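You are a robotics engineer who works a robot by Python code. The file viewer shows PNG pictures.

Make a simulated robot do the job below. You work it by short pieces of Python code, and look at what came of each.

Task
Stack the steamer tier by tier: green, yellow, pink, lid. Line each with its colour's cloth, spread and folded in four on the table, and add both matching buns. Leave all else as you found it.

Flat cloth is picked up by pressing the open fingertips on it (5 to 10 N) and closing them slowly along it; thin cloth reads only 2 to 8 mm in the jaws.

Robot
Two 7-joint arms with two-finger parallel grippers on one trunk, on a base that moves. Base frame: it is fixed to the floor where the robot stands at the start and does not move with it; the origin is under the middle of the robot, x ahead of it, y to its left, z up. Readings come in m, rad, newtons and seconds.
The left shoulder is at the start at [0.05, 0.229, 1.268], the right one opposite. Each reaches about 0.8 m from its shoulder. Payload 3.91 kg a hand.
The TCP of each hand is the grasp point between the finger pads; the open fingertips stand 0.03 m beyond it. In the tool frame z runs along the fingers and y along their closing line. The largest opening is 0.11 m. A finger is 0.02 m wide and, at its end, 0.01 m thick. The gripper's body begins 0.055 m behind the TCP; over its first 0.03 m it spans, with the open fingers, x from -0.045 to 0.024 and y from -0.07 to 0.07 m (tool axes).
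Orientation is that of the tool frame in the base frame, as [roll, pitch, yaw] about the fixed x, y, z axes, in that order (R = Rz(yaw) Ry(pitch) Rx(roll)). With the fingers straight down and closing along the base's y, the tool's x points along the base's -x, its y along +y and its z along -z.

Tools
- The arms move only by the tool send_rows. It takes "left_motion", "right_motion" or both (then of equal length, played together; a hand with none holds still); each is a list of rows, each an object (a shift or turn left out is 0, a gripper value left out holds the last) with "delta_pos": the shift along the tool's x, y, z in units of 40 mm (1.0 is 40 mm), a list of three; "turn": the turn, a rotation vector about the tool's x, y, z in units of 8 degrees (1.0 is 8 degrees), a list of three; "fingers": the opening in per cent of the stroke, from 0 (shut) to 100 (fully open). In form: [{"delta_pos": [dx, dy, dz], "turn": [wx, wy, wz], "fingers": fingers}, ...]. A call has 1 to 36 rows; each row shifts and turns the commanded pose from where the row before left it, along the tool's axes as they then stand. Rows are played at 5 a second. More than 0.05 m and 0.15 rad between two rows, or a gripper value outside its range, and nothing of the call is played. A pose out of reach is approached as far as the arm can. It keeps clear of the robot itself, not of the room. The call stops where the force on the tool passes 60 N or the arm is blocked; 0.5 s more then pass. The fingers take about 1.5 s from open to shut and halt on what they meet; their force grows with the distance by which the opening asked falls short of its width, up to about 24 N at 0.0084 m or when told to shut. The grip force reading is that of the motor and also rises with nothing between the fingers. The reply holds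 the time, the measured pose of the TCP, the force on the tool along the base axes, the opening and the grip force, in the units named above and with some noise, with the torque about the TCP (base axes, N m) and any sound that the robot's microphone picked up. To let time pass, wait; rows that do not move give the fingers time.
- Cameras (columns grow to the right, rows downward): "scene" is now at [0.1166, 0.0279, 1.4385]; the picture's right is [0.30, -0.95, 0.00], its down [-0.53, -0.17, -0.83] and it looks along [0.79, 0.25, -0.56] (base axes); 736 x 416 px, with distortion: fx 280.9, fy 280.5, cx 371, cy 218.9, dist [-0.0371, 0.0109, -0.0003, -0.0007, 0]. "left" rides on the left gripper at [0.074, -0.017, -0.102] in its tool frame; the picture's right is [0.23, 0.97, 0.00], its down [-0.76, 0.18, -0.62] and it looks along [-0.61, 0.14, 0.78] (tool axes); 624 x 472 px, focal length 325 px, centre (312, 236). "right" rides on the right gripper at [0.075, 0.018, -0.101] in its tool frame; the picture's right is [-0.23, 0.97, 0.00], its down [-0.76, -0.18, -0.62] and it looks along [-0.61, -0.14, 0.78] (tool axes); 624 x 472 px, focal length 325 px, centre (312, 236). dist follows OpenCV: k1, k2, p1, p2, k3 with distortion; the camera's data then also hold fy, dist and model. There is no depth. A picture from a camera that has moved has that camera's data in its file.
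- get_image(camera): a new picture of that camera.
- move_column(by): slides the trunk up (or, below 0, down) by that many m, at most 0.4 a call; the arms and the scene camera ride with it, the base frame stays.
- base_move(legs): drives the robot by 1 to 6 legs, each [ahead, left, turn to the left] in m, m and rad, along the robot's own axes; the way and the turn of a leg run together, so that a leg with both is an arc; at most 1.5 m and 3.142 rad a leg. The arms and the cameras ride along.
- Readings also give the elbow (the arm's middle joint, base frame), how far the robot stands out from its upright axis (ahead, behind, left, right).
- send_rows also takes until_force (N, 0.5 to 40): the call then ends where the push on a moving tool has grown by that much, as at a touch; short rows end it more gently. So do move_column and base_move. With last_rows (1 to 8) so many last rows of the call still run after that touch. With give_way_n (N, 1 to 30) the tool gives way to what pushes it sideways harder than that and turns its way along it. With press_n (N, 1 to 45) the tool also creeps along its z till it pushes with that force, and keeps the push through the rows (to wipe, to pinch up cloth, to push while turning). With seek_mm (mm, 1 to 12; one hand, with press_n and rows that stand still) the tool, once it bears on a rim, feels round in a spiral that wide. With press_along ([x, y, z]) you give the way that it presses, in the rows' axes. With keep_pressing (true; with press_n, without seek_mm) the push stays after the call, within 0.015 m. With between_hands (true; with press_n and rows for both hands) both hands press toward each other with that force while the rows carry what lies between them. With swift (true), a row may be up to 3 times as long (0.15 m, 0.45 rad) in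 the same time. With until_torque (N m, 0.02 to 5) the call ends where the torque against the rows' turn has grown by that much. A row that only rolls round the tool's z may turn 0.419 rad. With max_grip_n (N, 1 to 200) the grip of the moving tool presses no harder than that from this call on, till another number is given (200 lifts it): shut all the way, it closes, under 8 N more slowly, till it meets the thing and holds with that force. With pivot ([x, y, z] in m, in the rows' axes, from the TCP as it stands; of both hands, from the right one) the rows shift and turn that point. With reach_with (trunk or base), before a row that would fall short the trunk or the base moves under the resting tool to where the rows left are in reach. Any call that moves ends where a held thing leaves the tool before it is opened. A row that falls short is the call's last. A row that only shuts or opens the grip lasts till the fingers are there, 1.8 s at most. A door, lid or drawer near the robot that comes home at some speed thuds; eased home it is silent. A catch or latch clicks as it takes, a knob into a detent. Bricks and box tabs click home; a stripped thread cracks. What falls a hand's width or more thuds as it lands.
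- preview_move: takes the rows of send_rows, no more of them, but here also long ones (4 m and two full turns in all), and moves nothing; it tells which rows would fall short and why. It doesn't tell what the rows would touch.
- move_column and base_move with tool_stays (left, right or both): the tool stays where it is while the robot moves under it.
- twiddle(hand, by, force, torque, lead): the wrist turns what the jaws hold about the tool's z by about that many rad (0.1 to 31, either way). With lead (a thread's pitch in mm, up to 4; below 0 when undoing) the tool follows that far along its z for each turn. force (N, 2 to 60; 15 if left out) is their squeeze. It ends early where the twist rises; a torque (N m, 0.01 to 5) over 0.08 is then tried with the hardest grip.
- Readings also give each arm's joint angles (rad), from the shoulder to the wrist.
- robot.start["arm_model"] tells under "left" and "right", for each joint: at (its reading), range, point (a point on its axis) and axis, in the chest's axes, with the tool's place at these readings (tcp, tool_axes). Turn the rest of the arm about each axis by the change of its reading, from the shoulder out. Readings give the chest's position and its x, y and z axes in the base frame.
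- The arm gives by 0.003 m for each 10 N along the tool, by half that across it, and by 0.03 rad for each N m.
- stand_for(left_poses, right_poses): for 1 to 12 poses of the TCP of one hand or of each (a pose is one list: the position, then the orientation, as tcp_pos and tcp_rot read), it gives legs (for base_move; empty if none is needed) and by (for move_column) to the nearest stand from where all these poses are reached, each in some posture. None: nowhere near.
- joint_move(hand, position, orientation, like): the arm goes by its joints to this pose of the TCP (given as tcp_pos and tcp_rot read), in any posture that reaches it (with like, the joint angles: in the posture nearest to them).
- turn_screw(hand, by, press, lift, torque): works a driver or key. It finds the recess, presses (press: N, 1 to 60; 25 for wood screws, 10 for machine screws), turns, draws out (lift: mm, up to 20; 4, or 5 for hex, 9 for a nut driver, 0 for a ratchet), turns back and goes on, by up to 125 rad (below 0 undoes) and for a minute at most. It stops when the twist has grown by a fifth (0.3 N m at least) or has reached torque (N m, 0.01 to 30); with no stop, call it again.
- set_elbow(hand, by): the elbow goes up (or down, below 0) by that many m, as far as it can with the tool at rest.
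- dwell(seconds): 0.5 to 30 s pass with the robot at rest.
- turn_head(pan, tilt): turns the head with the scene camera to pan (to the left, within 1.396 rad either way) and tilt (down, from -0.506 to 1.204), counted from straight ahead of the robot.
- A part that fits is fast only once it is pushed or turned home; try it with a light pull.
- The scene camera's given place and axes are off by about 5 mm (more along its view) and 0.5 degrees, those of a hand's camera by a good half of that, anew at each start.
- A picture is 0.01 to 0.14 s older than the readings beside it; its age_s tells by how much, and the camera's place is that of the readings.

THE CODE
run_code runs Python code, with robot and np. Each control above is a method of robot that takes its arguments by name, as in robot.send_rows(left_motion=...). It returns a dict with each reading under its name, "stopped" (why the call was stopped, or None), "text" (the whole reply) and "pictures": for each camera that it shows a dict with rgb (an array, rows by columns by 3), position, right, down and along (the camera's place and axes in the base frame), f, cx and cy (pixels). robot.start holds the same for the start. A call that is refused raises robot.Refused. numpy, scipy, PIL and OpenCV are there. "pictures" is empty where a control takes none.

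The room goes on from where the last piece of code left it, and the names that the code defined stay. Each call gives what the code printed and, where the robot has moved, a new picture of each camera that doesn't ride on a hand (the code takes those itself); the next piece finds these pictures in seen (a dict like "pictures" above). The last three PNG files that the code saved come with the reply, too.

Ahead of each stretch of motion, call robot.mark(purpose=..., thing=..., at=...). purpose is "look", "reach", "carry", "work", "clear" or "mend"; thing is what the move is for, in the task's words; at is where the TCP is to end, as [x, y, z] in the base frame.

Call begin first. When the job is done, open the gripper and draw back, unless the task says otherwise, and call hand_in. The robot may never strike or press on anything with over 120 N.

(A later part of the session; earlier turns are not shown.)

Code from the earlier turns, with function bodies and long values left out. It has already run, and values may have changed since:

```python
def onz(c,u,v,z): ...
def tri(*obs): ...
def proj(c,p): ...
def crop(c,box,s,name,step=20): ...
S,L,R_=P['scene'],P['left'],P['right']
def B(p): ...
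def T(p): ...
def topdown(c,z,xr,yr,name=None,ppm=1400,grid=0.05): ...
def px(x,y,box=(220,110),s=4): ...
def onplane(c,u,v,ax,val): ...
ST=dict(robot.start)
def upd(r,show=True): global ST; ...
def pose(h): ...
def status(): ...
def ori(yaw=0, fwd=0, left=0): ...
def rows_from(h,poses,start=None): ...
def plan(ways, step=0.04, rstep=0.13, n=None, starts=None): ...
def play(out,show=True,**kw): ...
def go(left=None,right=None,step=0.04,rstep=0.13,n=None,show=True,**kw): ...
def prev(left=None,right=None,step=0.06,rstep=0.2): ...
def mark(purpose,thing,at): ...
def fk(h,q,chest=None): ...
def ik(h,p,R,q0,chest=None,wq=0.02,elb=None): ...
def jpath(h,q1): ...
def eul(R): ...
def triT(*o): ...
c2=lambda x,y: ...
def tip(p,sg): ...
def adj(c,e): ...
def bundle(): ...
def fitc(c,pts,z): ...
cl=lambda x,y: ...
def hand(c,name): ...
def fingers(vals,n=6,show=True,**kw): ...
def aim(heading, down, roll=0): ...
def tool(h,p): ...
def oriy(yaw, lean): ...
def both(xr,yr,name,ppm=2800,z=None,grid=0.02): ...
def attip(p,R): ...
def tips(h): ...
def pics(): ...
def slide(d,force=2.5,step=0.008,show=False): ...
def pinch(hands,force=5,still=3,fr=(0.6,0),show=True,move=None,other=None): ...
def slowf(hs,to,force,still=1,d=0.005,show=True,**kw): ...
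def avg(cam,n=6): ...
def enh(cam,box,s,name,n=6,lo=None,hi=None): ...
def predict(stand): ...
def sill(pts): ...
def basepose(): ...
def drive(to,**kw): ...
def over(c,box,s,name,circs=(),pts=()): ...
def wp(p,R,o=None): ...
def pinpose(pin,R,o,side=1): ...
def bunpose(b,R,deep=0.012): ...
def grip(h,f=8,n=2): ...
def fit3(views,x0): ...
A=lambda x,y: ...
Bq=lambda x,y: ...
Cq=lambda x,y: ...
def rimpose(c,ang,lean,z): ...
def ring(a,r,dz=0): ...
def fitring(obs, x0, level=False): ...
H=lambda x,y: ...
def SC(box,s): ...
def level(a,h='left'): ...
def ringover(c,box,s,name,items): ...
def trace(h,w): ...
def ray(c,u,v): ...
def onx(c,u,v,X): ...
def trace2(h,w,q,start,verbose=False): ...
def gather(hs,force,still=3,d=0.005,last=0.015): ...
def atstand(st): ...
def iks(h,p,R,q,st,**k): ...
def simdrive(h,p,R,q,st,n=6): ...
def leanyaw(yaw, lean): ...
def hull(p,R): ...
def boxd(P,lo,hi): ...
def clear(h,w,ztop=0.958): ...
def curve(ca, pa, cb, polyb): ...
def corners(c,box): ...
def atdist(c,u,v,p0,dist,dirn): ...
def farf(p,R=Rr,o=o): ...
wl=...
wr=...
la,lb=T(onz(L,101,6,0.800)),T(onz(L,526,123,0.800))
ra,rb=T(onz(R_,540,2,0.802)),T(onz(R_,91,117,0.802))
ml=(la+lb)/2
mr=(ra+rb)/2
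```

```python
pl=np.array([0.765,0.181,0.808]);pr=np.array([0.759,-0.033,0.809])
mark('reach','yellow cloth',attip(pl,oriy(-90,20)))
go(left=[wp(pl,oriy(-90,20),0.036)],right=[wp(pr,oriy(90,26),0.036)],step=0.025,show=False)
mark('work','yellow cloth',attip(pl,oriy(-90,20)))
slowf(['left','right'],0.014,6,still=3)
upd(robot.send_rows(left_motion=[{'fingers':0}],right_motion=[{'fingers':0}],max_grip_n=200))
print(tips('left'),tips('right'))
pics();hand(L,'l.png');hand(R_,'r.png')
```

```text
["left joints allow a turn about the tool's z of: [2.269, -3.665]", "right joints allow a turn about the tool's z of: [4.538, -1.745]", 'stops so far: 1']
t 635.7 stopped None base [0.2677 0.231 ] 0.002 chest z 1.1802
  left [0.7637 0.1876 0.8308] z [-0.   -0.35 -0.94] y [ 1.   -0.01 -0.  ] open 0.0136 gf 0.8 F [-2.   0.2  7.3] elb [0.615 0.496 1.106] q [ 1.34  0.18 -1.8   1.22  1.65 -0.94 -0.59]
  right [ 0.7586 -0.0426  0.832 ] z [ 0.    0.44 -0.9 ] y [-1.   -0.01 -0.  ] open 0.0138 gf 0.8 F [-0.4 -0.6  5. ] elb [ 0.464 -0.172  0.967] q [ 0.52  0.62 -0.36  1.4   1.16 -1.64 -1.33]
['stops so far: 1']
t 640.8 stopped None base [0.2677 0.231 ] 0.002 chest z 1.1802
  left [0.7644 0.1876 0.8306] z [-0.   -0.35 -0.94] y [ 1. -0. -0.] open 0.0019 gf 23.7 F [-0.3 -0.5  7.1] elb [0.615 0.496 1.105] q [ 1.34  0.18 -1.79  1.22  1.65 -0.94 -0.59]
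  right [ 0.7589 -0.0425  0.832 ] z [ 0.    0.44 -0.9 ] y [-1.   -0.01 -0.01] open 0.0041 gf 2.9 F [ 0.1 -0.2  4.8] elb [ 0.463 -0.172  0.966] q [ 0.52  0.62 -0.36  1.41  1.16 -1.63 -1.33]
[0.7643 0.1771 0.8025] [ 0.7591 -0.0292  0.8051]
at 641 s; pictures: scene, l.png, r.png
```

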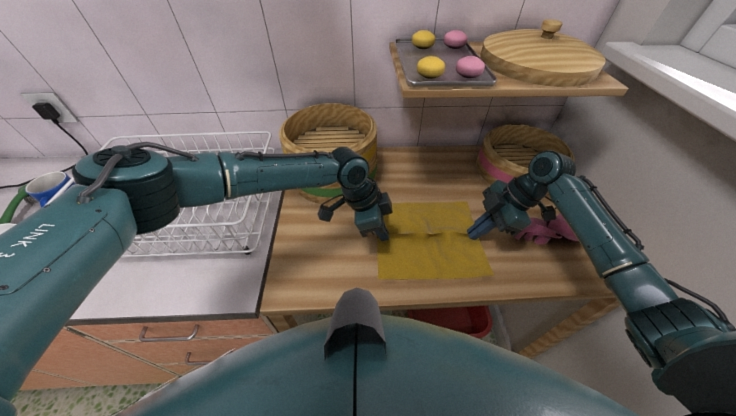

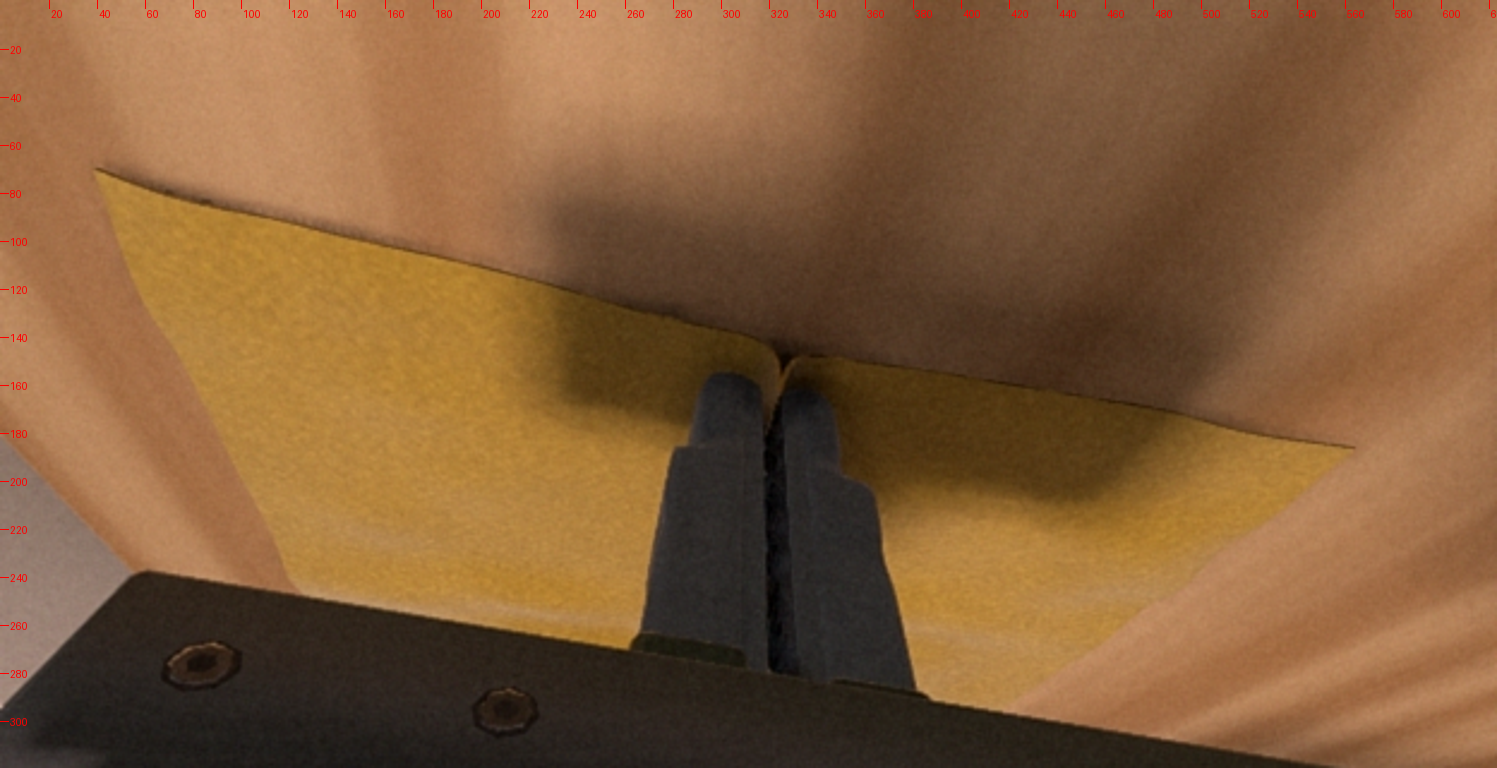

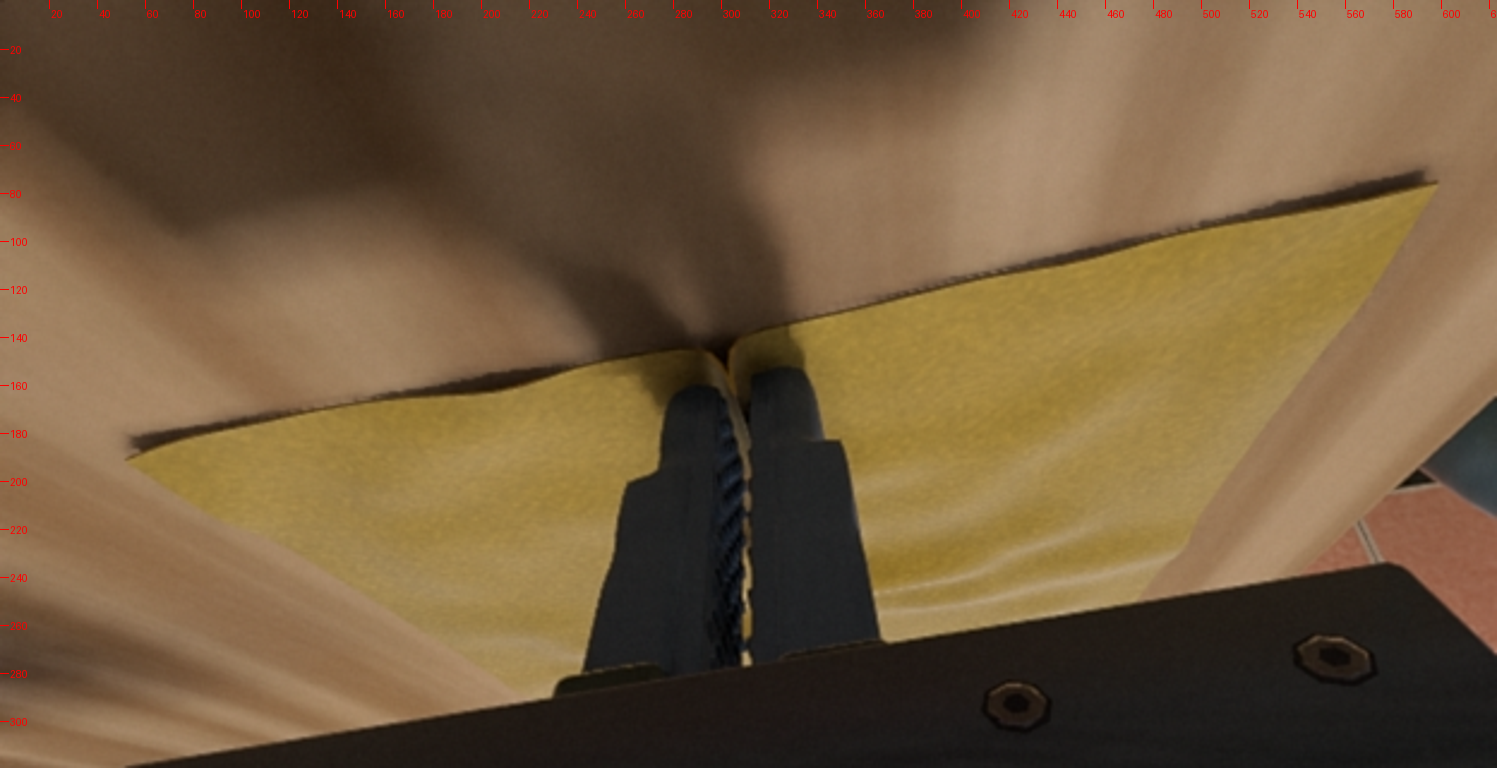

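```python
print(T(onz(L,39,70,0.8)),T(onz(L,565,186,0.8)),T(onz(R_,599,75,0.802)),T(onz(R_,52,191,0.802)))
dY=0.208
wl=[wp((0.764,0.178,0.84),oriy(-90,20),0),wp((0.745,0.19,0.915),oriy(-90,18),0),wp((0.67,0.215,0.945),oriy(-90,16),0)]
wr=[wp((0.759,-0.029,0.842),oriy(90,26),0),wp((0.742,0.19-dY,0.917),oriy(90,28),0),wp((0.67,0.215-dY,0.947),oriy(90,32),0)]
trace('right',wr)
mark('work','yellow cloth',(0.728,0.21,0.84))
go(left=wl,right=wr,step=0.03)
pics();hand(L,'l.png');hand(R_,'r.png')
XL=[(0.59,0.228,0.94),(0.568,0.228,0.90),(0.575,0.224,0.875),(0.62,0.216,0.856),(0.68,0.21,0.832),(0.728,0.21,0.815)]
FW=[0,0,-3,-10,-18,-24]
wl=[wp(p,ori(-90,f,-16)) for p,f in zip(XL,FW)]
wr=[wp(np.array(p)+[0,-dY,0.002],ori(90,f,32)) for p,f in zip(XL,FW)]
trace('right',wr);trace('left',wl);prev(left=wl,right=wr)
```

```text
[0.6567 0.2022 0.8   ] [0.8732 0.2037 0.8   ] [ 0.6511 -0.0569  0.802 ] [ 0.8668 -0.0567  0.802 ]
right sill 0.161 err 0.0 0.0 end q [ 0.41  0.73 -0.12  1.97  1.44 -1.87 -0.9 ] elbow [ 0.432 -0.202  0.975] wrist [ 0.67  -0.11   1.134]
["left joints allow a turn about the tool's z of: [2.793, -3.142]", "right joints allow a turn about the tool's z of: [3.84, -2.094]", 'stops so far: 1']
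t 642.9 stopped None base [0.2677 0.231 ] 0.002 chest z 1.1802
  left [0.6703 0.2231 0.9708] z [-0.   -0.27 -0.96] y [ 1.  0. -0.] open 0.0019 gf 24.0 F [-0.4 -0.6  0.3] elb [0.608 0.565 1.205] q [ 1.67  0.4  -1.76  1.85  1.66 -1.13 -0.16]
  right [ 0.671  -0.0079  0.9696] z [-0.01  0.52 -0.85] y [-1.    0.    0.01] open 0.0019 gf 23.6 F [ 0.3 -0.2 -0.1] elb [ 0.428 -0.24   1.017] q [ 0.48  0.91 -0.32  1.96  1.56 -1.67 -0.88]
right sill 0.079 err 0.0 0.0 end q [ 0.74  0.55 -0.57  1.09  1.41 -1.89 -1.28] elbow [ 0.515 -0.15   0.992] wrist [ 0.813 -0.111  0.986]
left sill 0.599 err 0.0 0.0 end q [ 1.3   0.11 -1.71  0.94  1.95 -1.38 -0.83] elbow [0.615 0.474 1.095] wrist [0.816 0.269 1.008]
every row is in reach
at 645 s; pictures: scene, l.png, r.png
```

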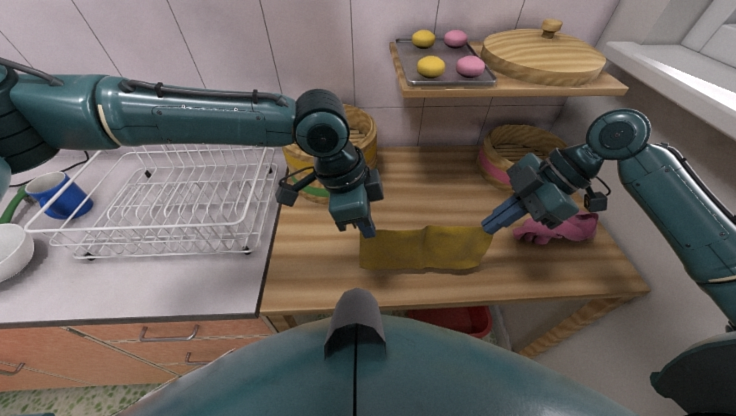

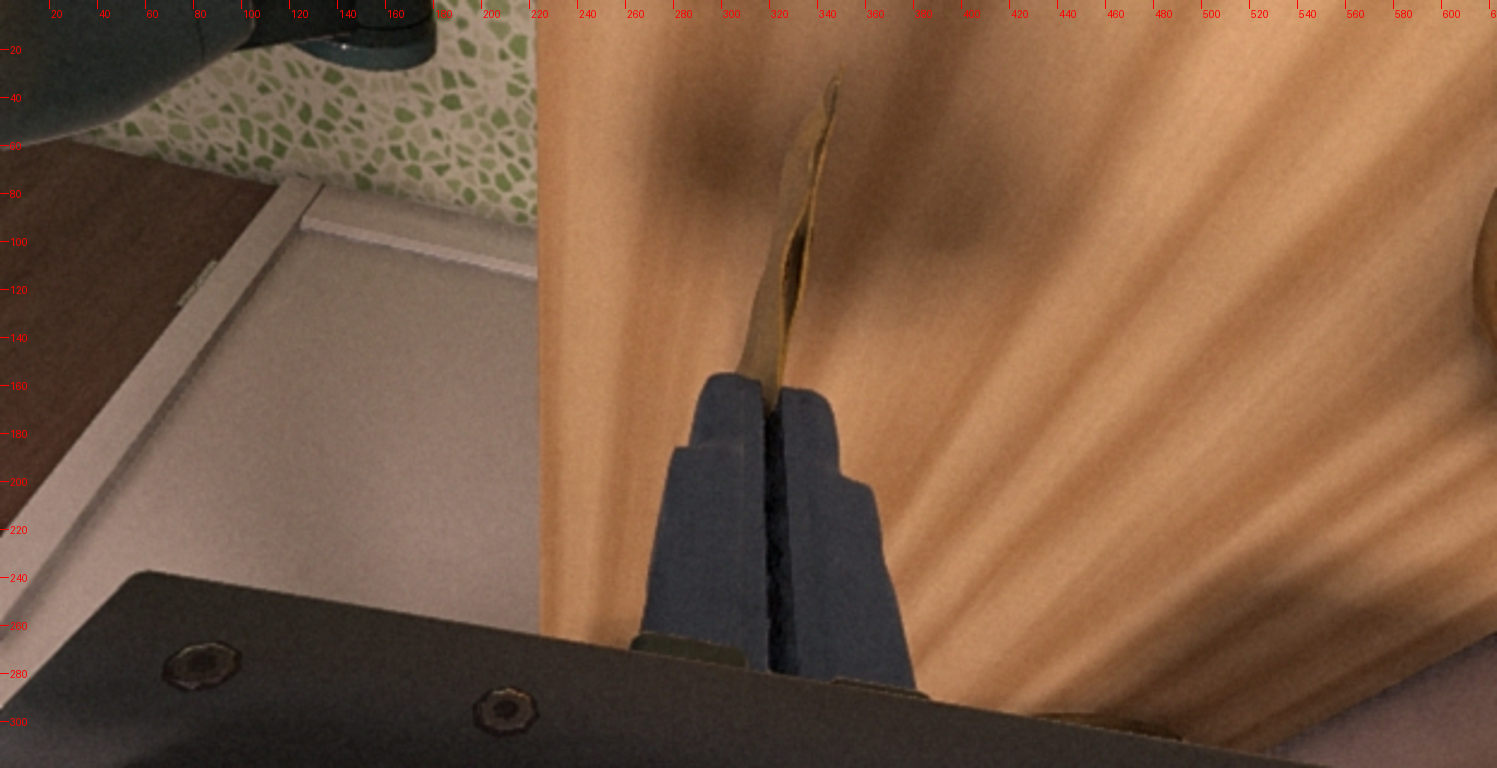

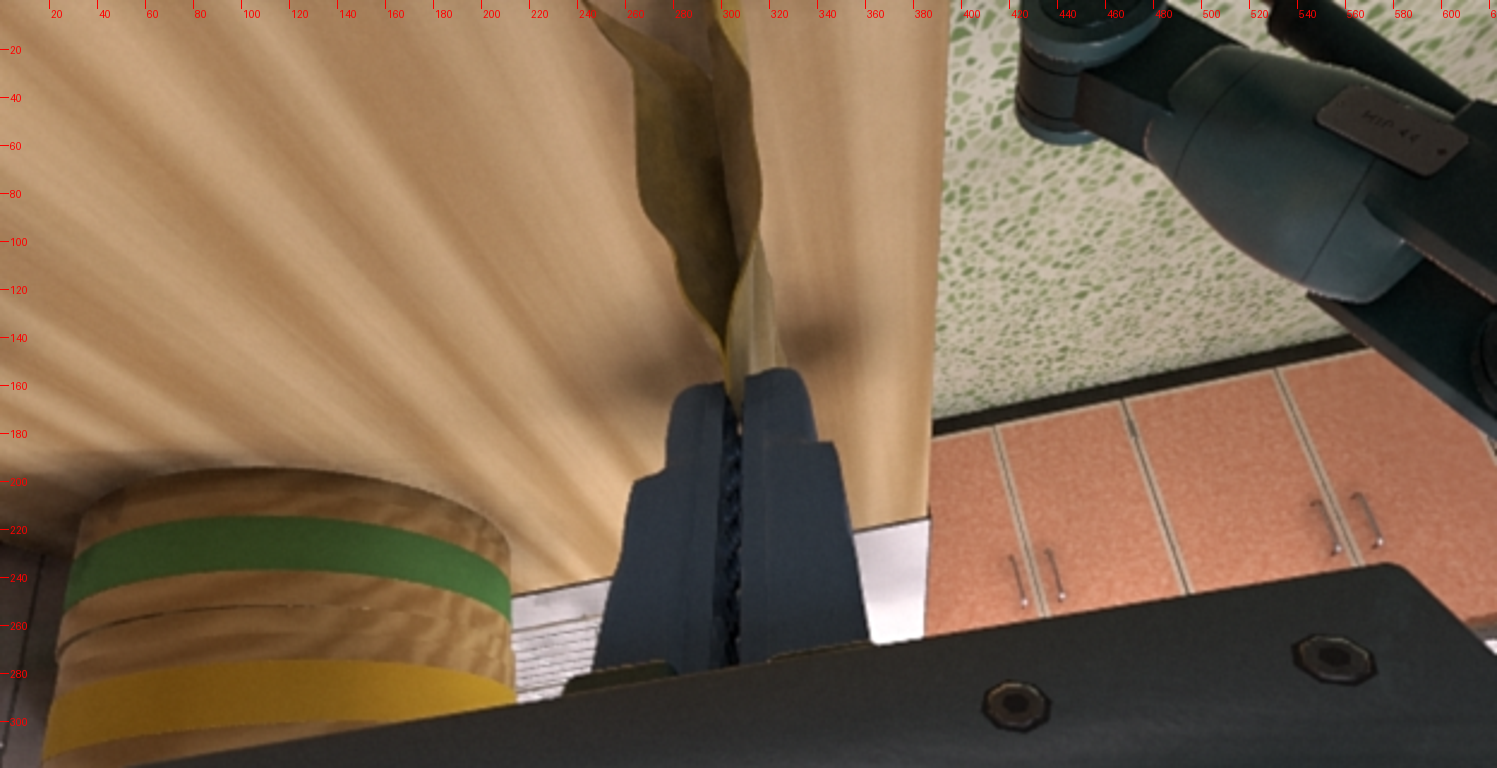

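```python
upd(robot.set_elbow(hand='right',by=-0.07))
XL=[(0.595,0.228,0.935),(0.57,0.228,0.90),(0.577,0.222,0.875),(0.62,0.212,0.856),(0.68,0.204,0.832),(0.728,0.203,0.815)]
FW=[0,0,-3,-10,-17,-22];LR=[42,46,46,42,36,32]
wl=[wp(p,ori(-90,f,-14)) for p,f in zip(XL,FW)]
wr=[wp(np.array(p)+[0,-dY,0.002],ori(90,f,l)) for p,f,l in zip(XL,FW,LR)]
trace('right',wr);trace('left',wl);clear('left',wl);prev(left=wl,right=wr)
```

```text
t 645.6 stopped None base [0.2677 0.231 ] 0.002 chest z 1.1802
  left [0.6704 0.2231 0.9707] z [-0.   -0.27 -0.96] y [ 1.  0. -0.] open 0.0019 gf 24.3 F [-0.5 -0.2 -0.1] elb [0.608 0.564 1.204] q [ 1.67  0.4  -1.76  1.84  1.66 -1.13 -0.16]
  right [ 0.671  -0.0076  0.9695] z [-0.01  0.53 -0.85] y [-1.    0.    0.01] open 0.0019 gf 23.6 F [-0.5 -0.3 -0.1] elb [ 0.44  -0.169  0.95 ] q [ 0.4   0.59 -0.03  1.96  1.34 -2.01 -0.92]
right sill 0.191 err 0.0 0.0 end q [ 0.66  0.46 -0.33  1.13  1.2  -1.99 -1.32] elbow [ 0.506 -0.13   0.97 ] wrist [ 0.806 -0.119  0.988]
left sill 0.586 err 0.0 0.0 end q [ 1.32  0.09 -1.73  0.96  1.92 -1.36 -0.78] elbow [0.616 0.468 1.099] wrist [0.81  0.255 1.013]
left shelf, stack, back wall, right wall [0.158 0.037 0.274 0.548]
every row is in reach
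at 646 s; pictures: scene
```

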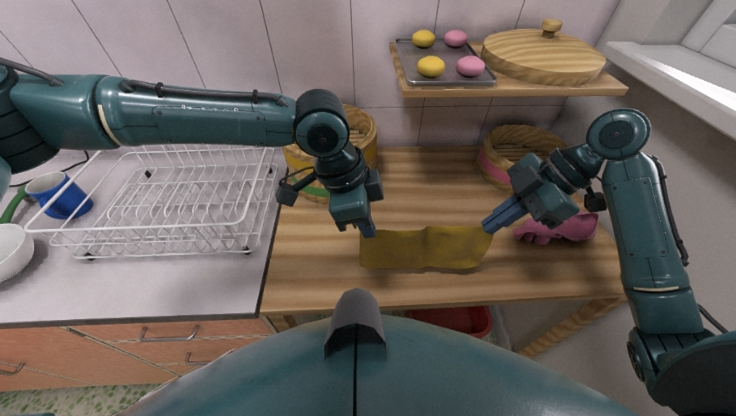

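```python
r=go(left=wl[:2],right=wr[:2],step=0.03)
s_=sill(ik('right',*pose('right'),np.array(ST['right_joint angles']))[3]);print(s_)
if s_>0.125 and not r['stopped']:
    go(left=wl[2:],right=wr[2:],step=0.024)
pics()
topdown(S,0.802,(0.56,0.80),(-0.08,0.28),'s.png',3000,0.02)
hand(L,'l.png');hand(R_,'r.png')
```

```text
["left joints allow a turn about the tool's z of: [3.142, -2.793]", "right joints allow a turn about the tool's z of: [4.014, -1.92]", 'stops so far: 1']
t 647.4 stopped None base [0.2677 0.231 ] 0.002 chest z 1.1803
  left [0.5695 0.2356 0.9289] z [-0.01 -0.24 -0.97] y [ 1.   -0.   -0.01] open 0.0019 gf 24.3 F [-0.  -0.2  0.1] elb [0.606 0.57  1.191] q [ 1.63  0.42 -1.87  2.18  1.41 -1.08  0.2 ]
  right [ 0.5703 -0.0012  0.9224] z [ 0.    0.72 -0.7 ] y [-1.  0.  0.] open 0.0019 gf 24.1 F [-0.2 -0.1  0.3] elb [ 0.296 -0.213  0.957] q [-0.2   0.75  0.19  2.2   1.59 -1.61 -1.08]
0.166
["left joints allow a turn about the tool's z of: [2.094, -4.014]", "right joints allow a turn about the tool's z of: [4.189, -1.571]", 'stops so far: 1']
t 650.0 stopped None base [0.2677 0.231 ] 0.002 chest z 1.1801
  left [0.7392 0.2099 0.8434] z [-0.37 -0.23 -0.9 ] y [ 0.93 -0.05 -0.36] open 0.0019 gf 24.3 F [-0.8 -0.6  0.1] elb [0.617 0.468 1.104] q [ 1.33  0.08 -1.75  0.97  1.94 -1.35 -0.78]
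  right [ 0.739  -0.0204  0.841 ] z [-0.35  0.52 -0.78] y [-0.93 -0.1   0.35] open 0.0019 gf 24.2 F [-0.5 -0.3  0.1] elb [ 0.509 -0.165  0.998] q [ 0.74  0.61 -0.63  1.13  1.47 -1.83 -1.28]
at 650 s; pictures: scene, s.png, l.png, r.png
```

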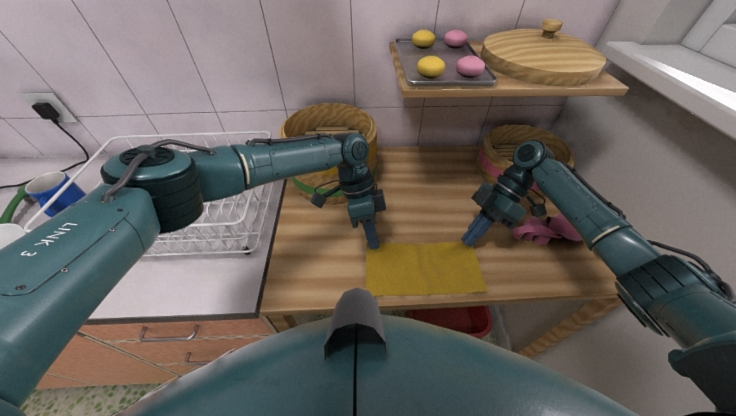

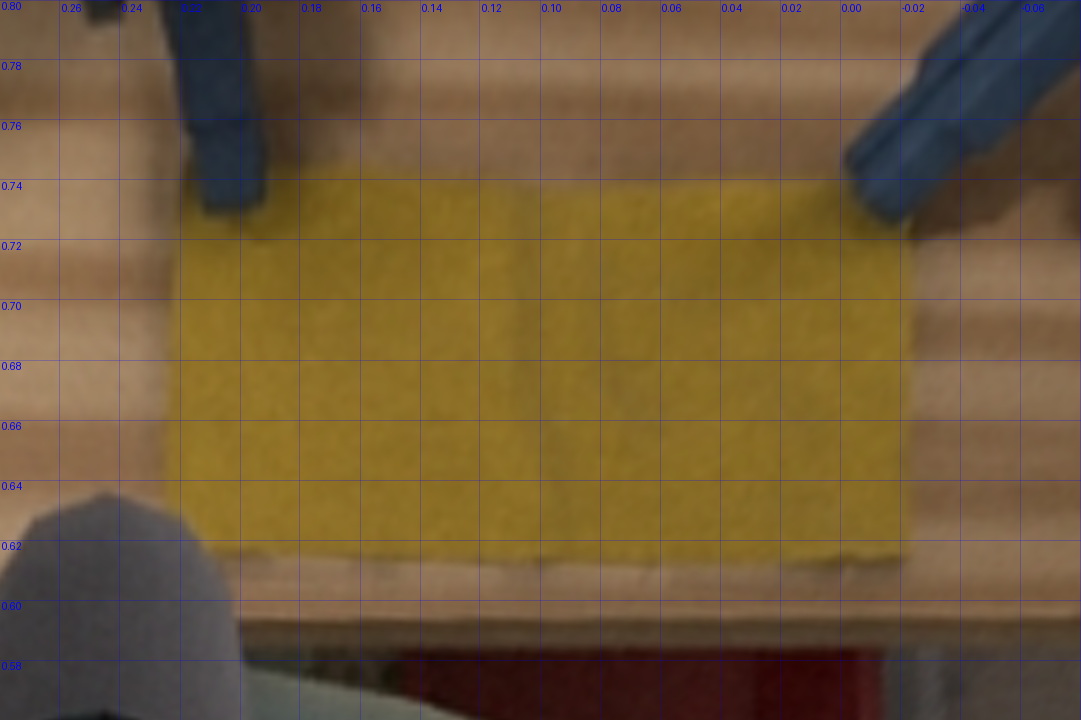

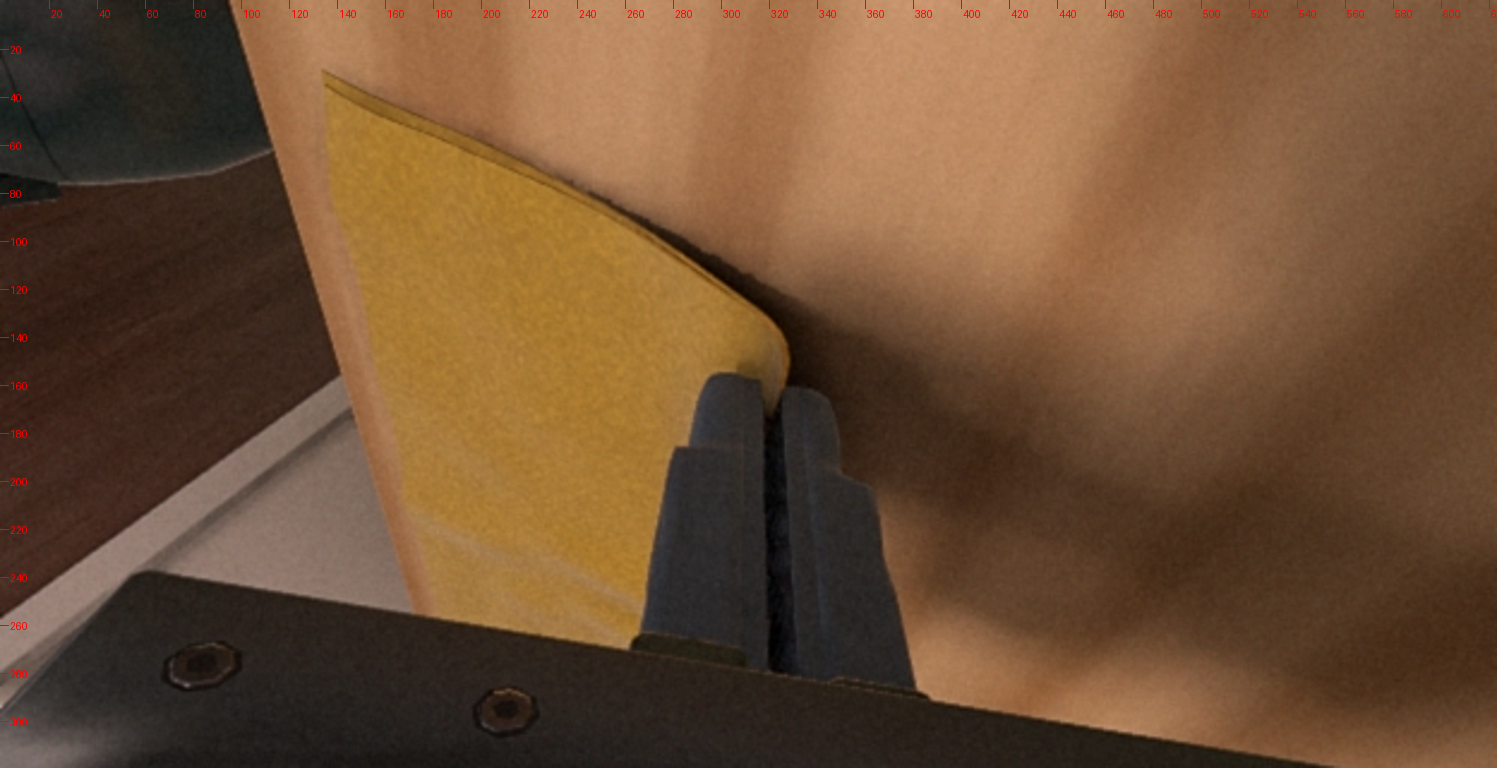

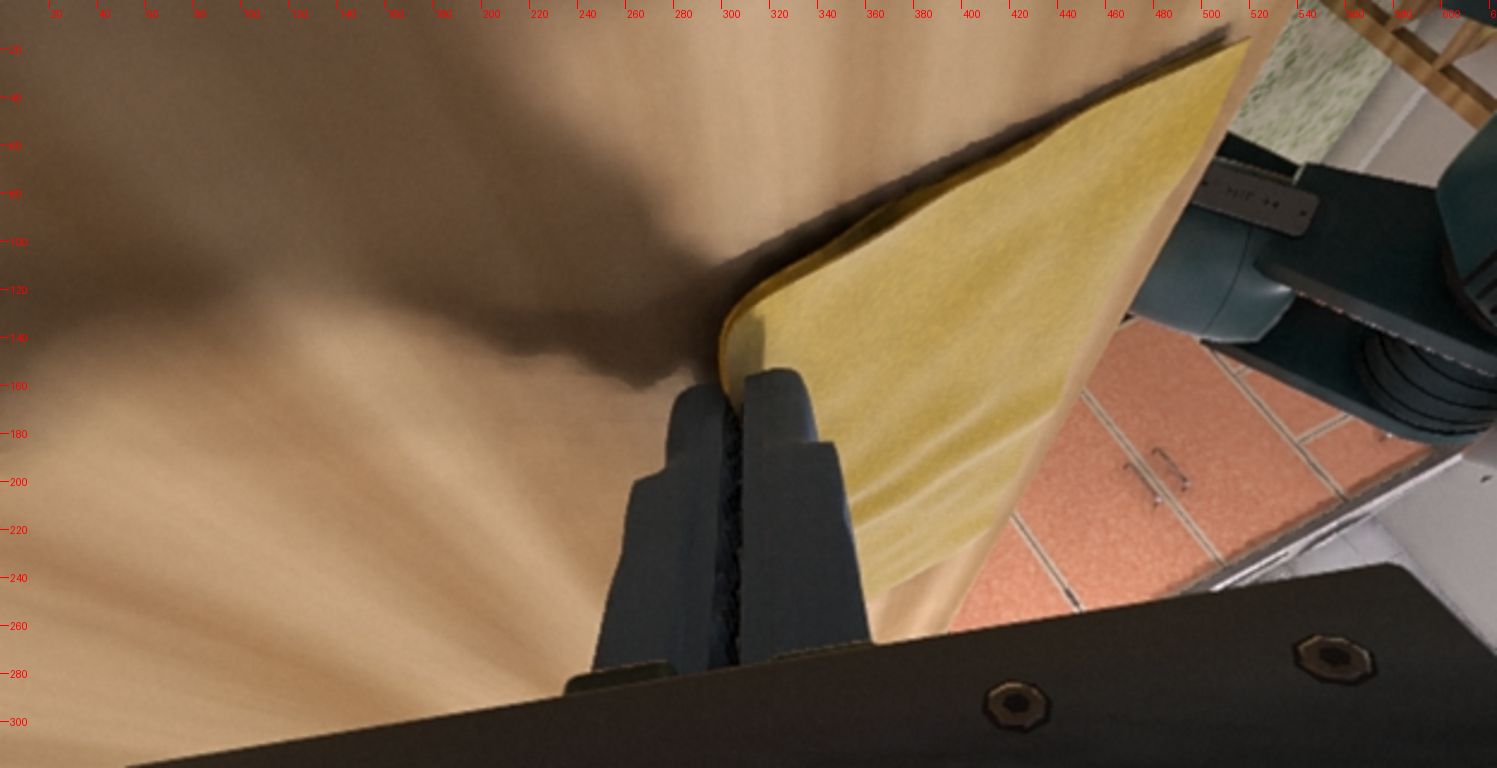

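```python
mark('clear','yellow cloth',(0.675,0.1,0.9))
upd(robot.send_rows(left_motion=[{'fingers':19}],right_motion=[{'fingers':19}]),False)
wl=[wp((0.742,0.21,0.845),ori(-90,-20,-14),0.03),wp((0.715,0.165,0.885),ori(-50,-8,-7),0.056),wp((0.675,0.10,0.88),oriy(0,0),0.056)]
wr=[wp((0.742,-0.022,0.845),ori(90,-20,32),0.03),wp((0.745,-0.06,0.88),ori(90,-3,31),0.03),(np.array([0.74,-0.10,0.915]),ori(90,12,30),0.03)]
trace('right',wr);trace('left',wl);clear('left',wl)
go(left=wl,right=wr,step=0.03)
pics()
topdown(S,0.802,(0.56,0.80),(-0.08,0.28),'s.png',3000,0.02)
hand(L,'l.png');hand(R_,'r.png')
```

```text
right sill 0.097 err 0.0 0.0 end q [ 0.42  0.97 -0.29  1.65  1.48 -1.44 -1.3 ] elbow [ 0.412 -0.25   1.022] wrist [ 0.702 -0.194  1.076]
left sill 0.428 err 0.0 0.0 end q [ 1.67 -0.22 -1.97  1.27  1.8  -1.21  1.42] elbow [0.615 0.376 1.203] wrist [0.675 0.1   1.1  ]
left shelf, stack, back wall, right wall [0.109 0.024 0.264 0.4  ]
["left joints allow a turn about the tool's z of: [4.363, -1.745]", "right joints allow a turn about the tool's z of: [4.538, -1.571]", 'stops so far: 1']
t 654.1 stopped None base [0.2677 0.231 ] 0.002 chest z 1.18
  left [0.6755 0.1001 0.9106] z [ 0. -0. -1.] y [-0.01  1.   -0.  ] open 0.0559 gf 0.1 F [-0.2 -0.2  0.2] elb [0.614 0.374 1.207] q [ 1.69 -0.22 -1.98  1.28  1.82 -1.19  1.43]
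  right [ 0.7409 -0.1002  0.9156] z [ 0.2   0.5  -0.84] y [-0.98  0.05 -0.2 ] open 0.0299 gf 0.1 F [-0.4 -0.2 -0.1] elb [ 0.412 -0.256  1.032] q [ 0.44  1.   -0.35  1.65  1.52 -1.41 -1.31]
at 654 s; pictures: scene, s.png, l.png, r.png
```

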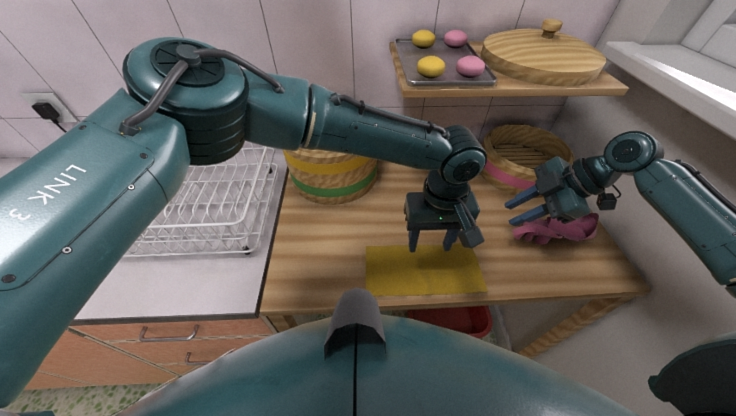

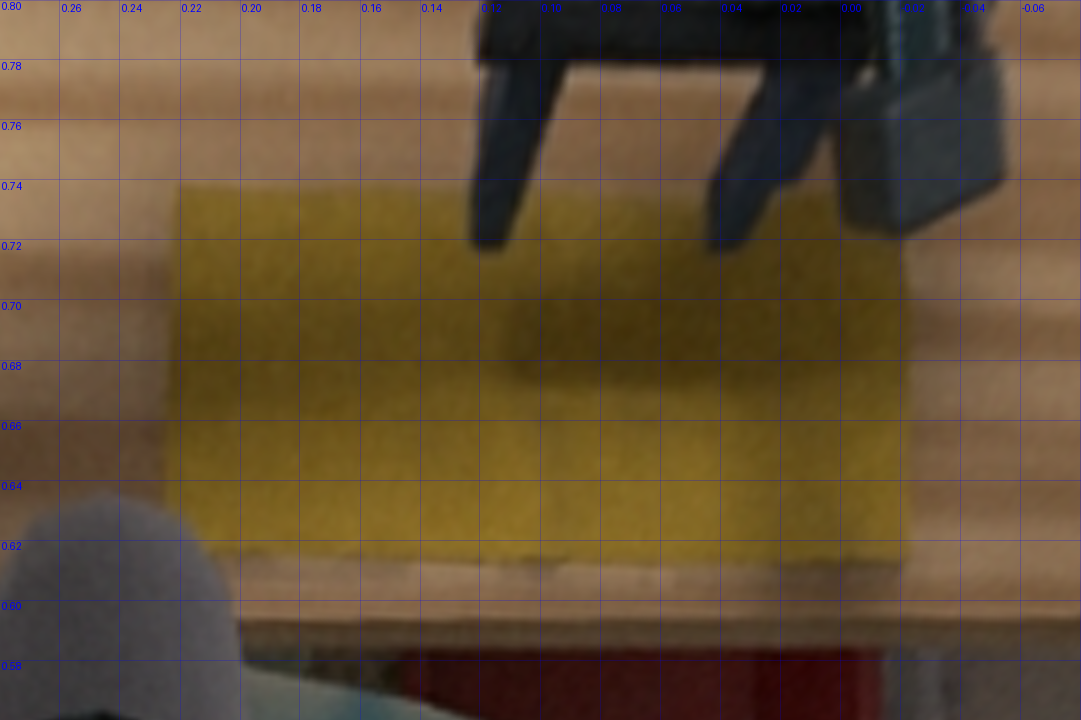

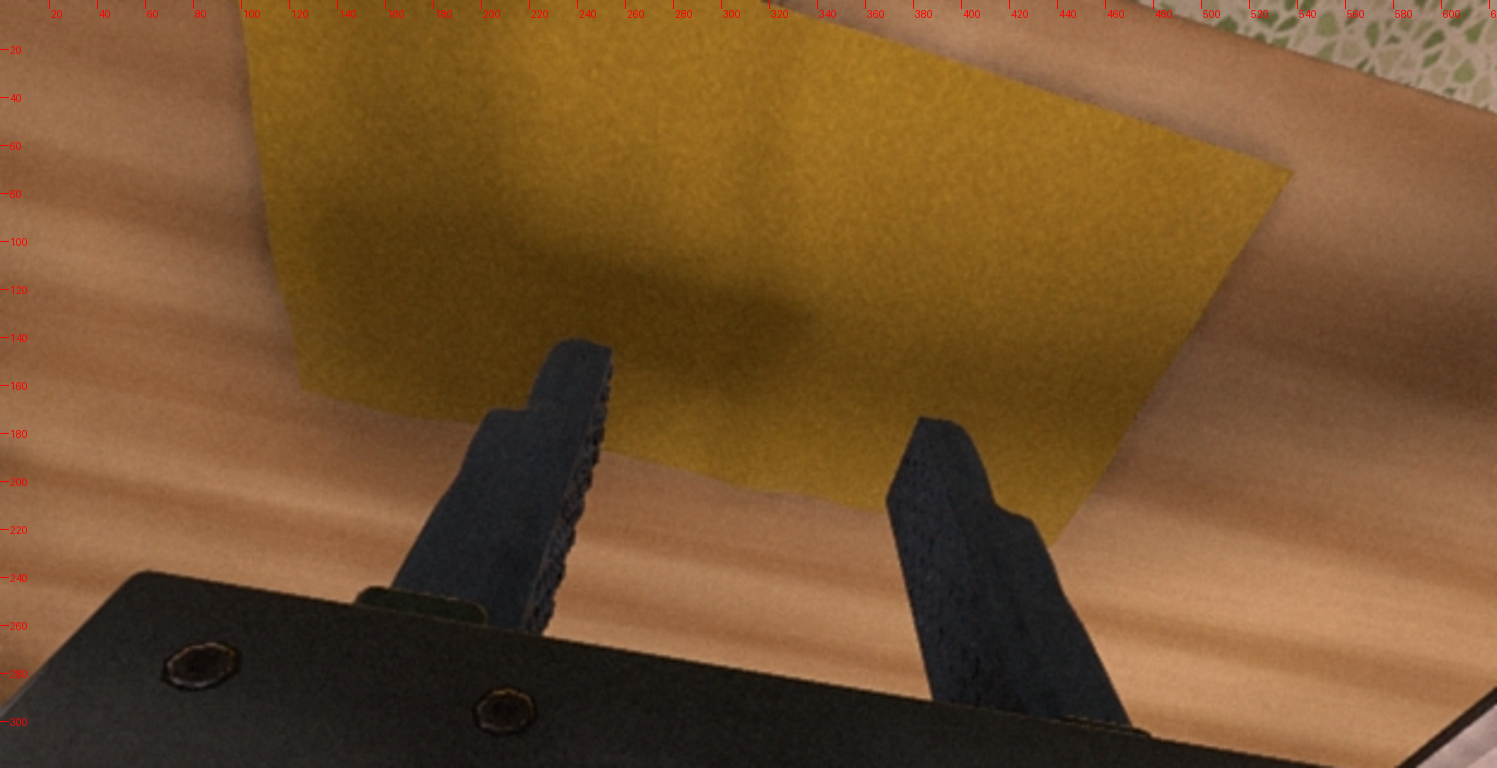

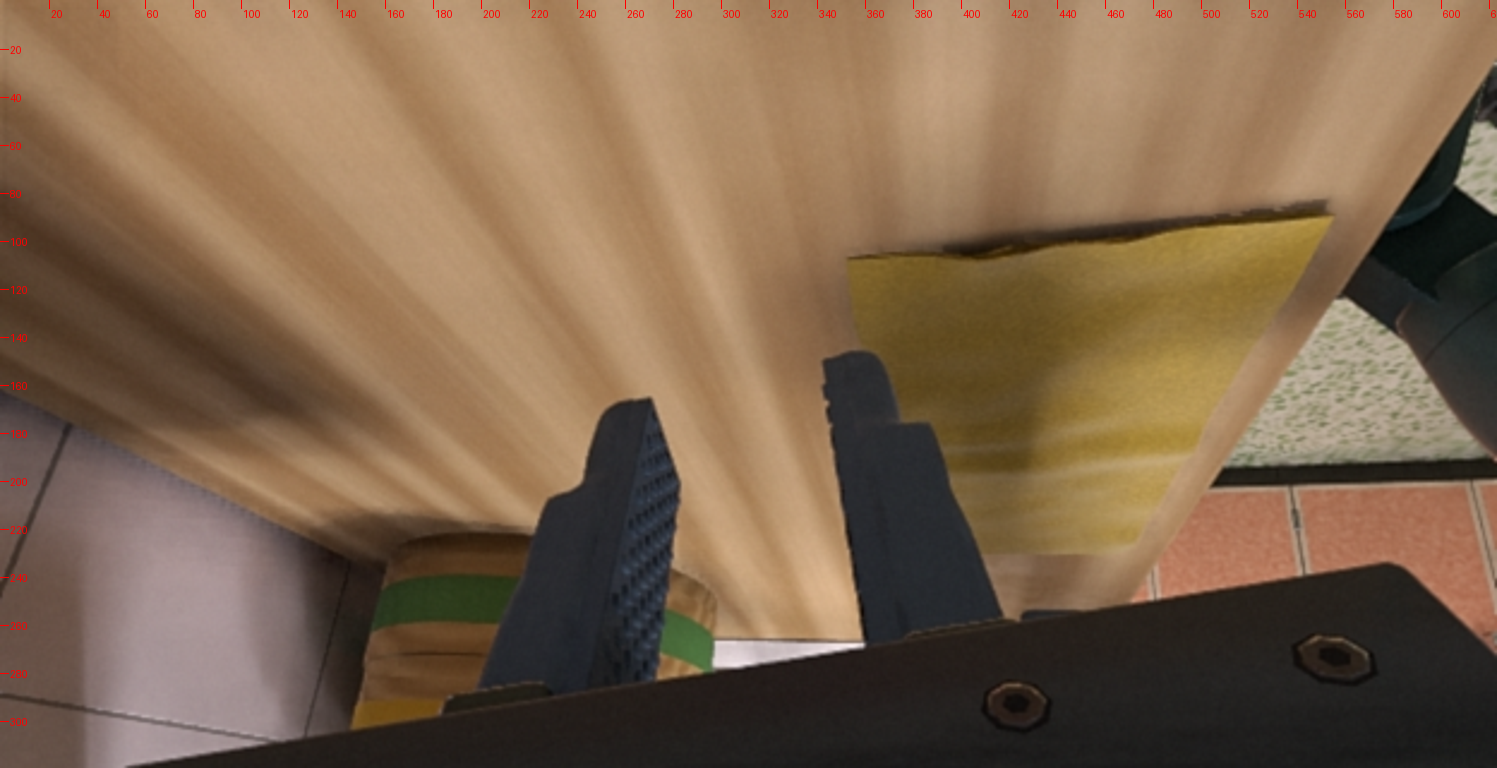

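```python
q_=[T(onz(L,u,v,0.802)) for u,v in[(99,0),(125,162),(539,71),(438,227),(320,0),(300,200)]]
for a in q_: print(a.round(4))
```

```text
[ 0.6396 -0.0257  0.802 ]
[ 0.7349 -0.0227  0.802 ]
[0.6141 0.2246 0.802 ]
[0.7354 0.221  0.802 ]
[0.6118 0.0884 0.802 ]
[0.7366 0.1049 0.802 ]
at 654 s; pictures: none, as the robot has not moved
```

```python
pl=np.array([0.676,0.099,0.805])
mark('reach','yellow cloth',attip(pl,oriy(0,0)))
go(left=[wp(pl,oriy(0,0),0.056)],step=0.025,show=False)
mark('work','yellow cloth',attip(pl,oriy(0,0)))
slowf(['left'],0.014,10,still=4)
pics();hand(L,'l0.png')
upd(robot.send_rows(left_motion=[{'fingers':0}],max_grip_n=200))
print(tips('left'))
pics();hand(L,'l.png');hand(R_,'r.png')
```

```text
["left joints allow a turn about the tool's z of: [4.363, -1.571]", 'stops so far: 1']
t 660.1 stopped None base [0.2677 0.231 ] 0.002 chest z 1.1805
  left [0.6762 0.0973 0.8296] z [ 0.   -0.01 -1.  ] y [ 0.01  1.   -0.01] open 0.0145 gf 1.7 F [ 0.7 -0.9  8.3] elb [0.609 0.363 1.146] q [ 1.48 -0.26 -2.04  1.14  1.68 -1.12  1.39]
  right [ 0.7402 -0.1     0.9153] z [ 0.19  0.5  -0.84] y [-0.98  0.05 -0.19] open 0.0299 gf 0.0 F [-0.5 -0.4  0.2] elb [ 0.412 -0.256  1.032] q [ 0.44  1.   -0.35  1.65  1.52 -1.4  -1.31]
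['stops so far: 1']
t 665.3 stopped None base [0.2677 0.231 ] 0.002 chest z 1.1805
  left [0.6761 0.097  0.8297] z [ 0.   -0.01 -1.  ] y [ 0.    1.   -0.01] open 0.0053 gf 2.6 F [ 0.6 -1.5  8.2] elb [0.61  0.364 1.145] q [ 1.48 -0.26 -2.04  1.15  1.68 -1.12  1.4 ]
  right [ 0.7402 -0.1001  0.9153] z [ 0.19  0.5  -0.84] y [-0.98  0.05 -0.19] open 0.0299 gf 0.1 F [-0.4 -0.5  0.2] elb [ 0.412 -0.256  1.032] q [ 0.44  1.   -0.35  1.65  1.52 -1.41 -1.31]
[0.6762 0.0967 0.7997]
at 665 s; pictures: scene, l0.png, l.png, r.png
```

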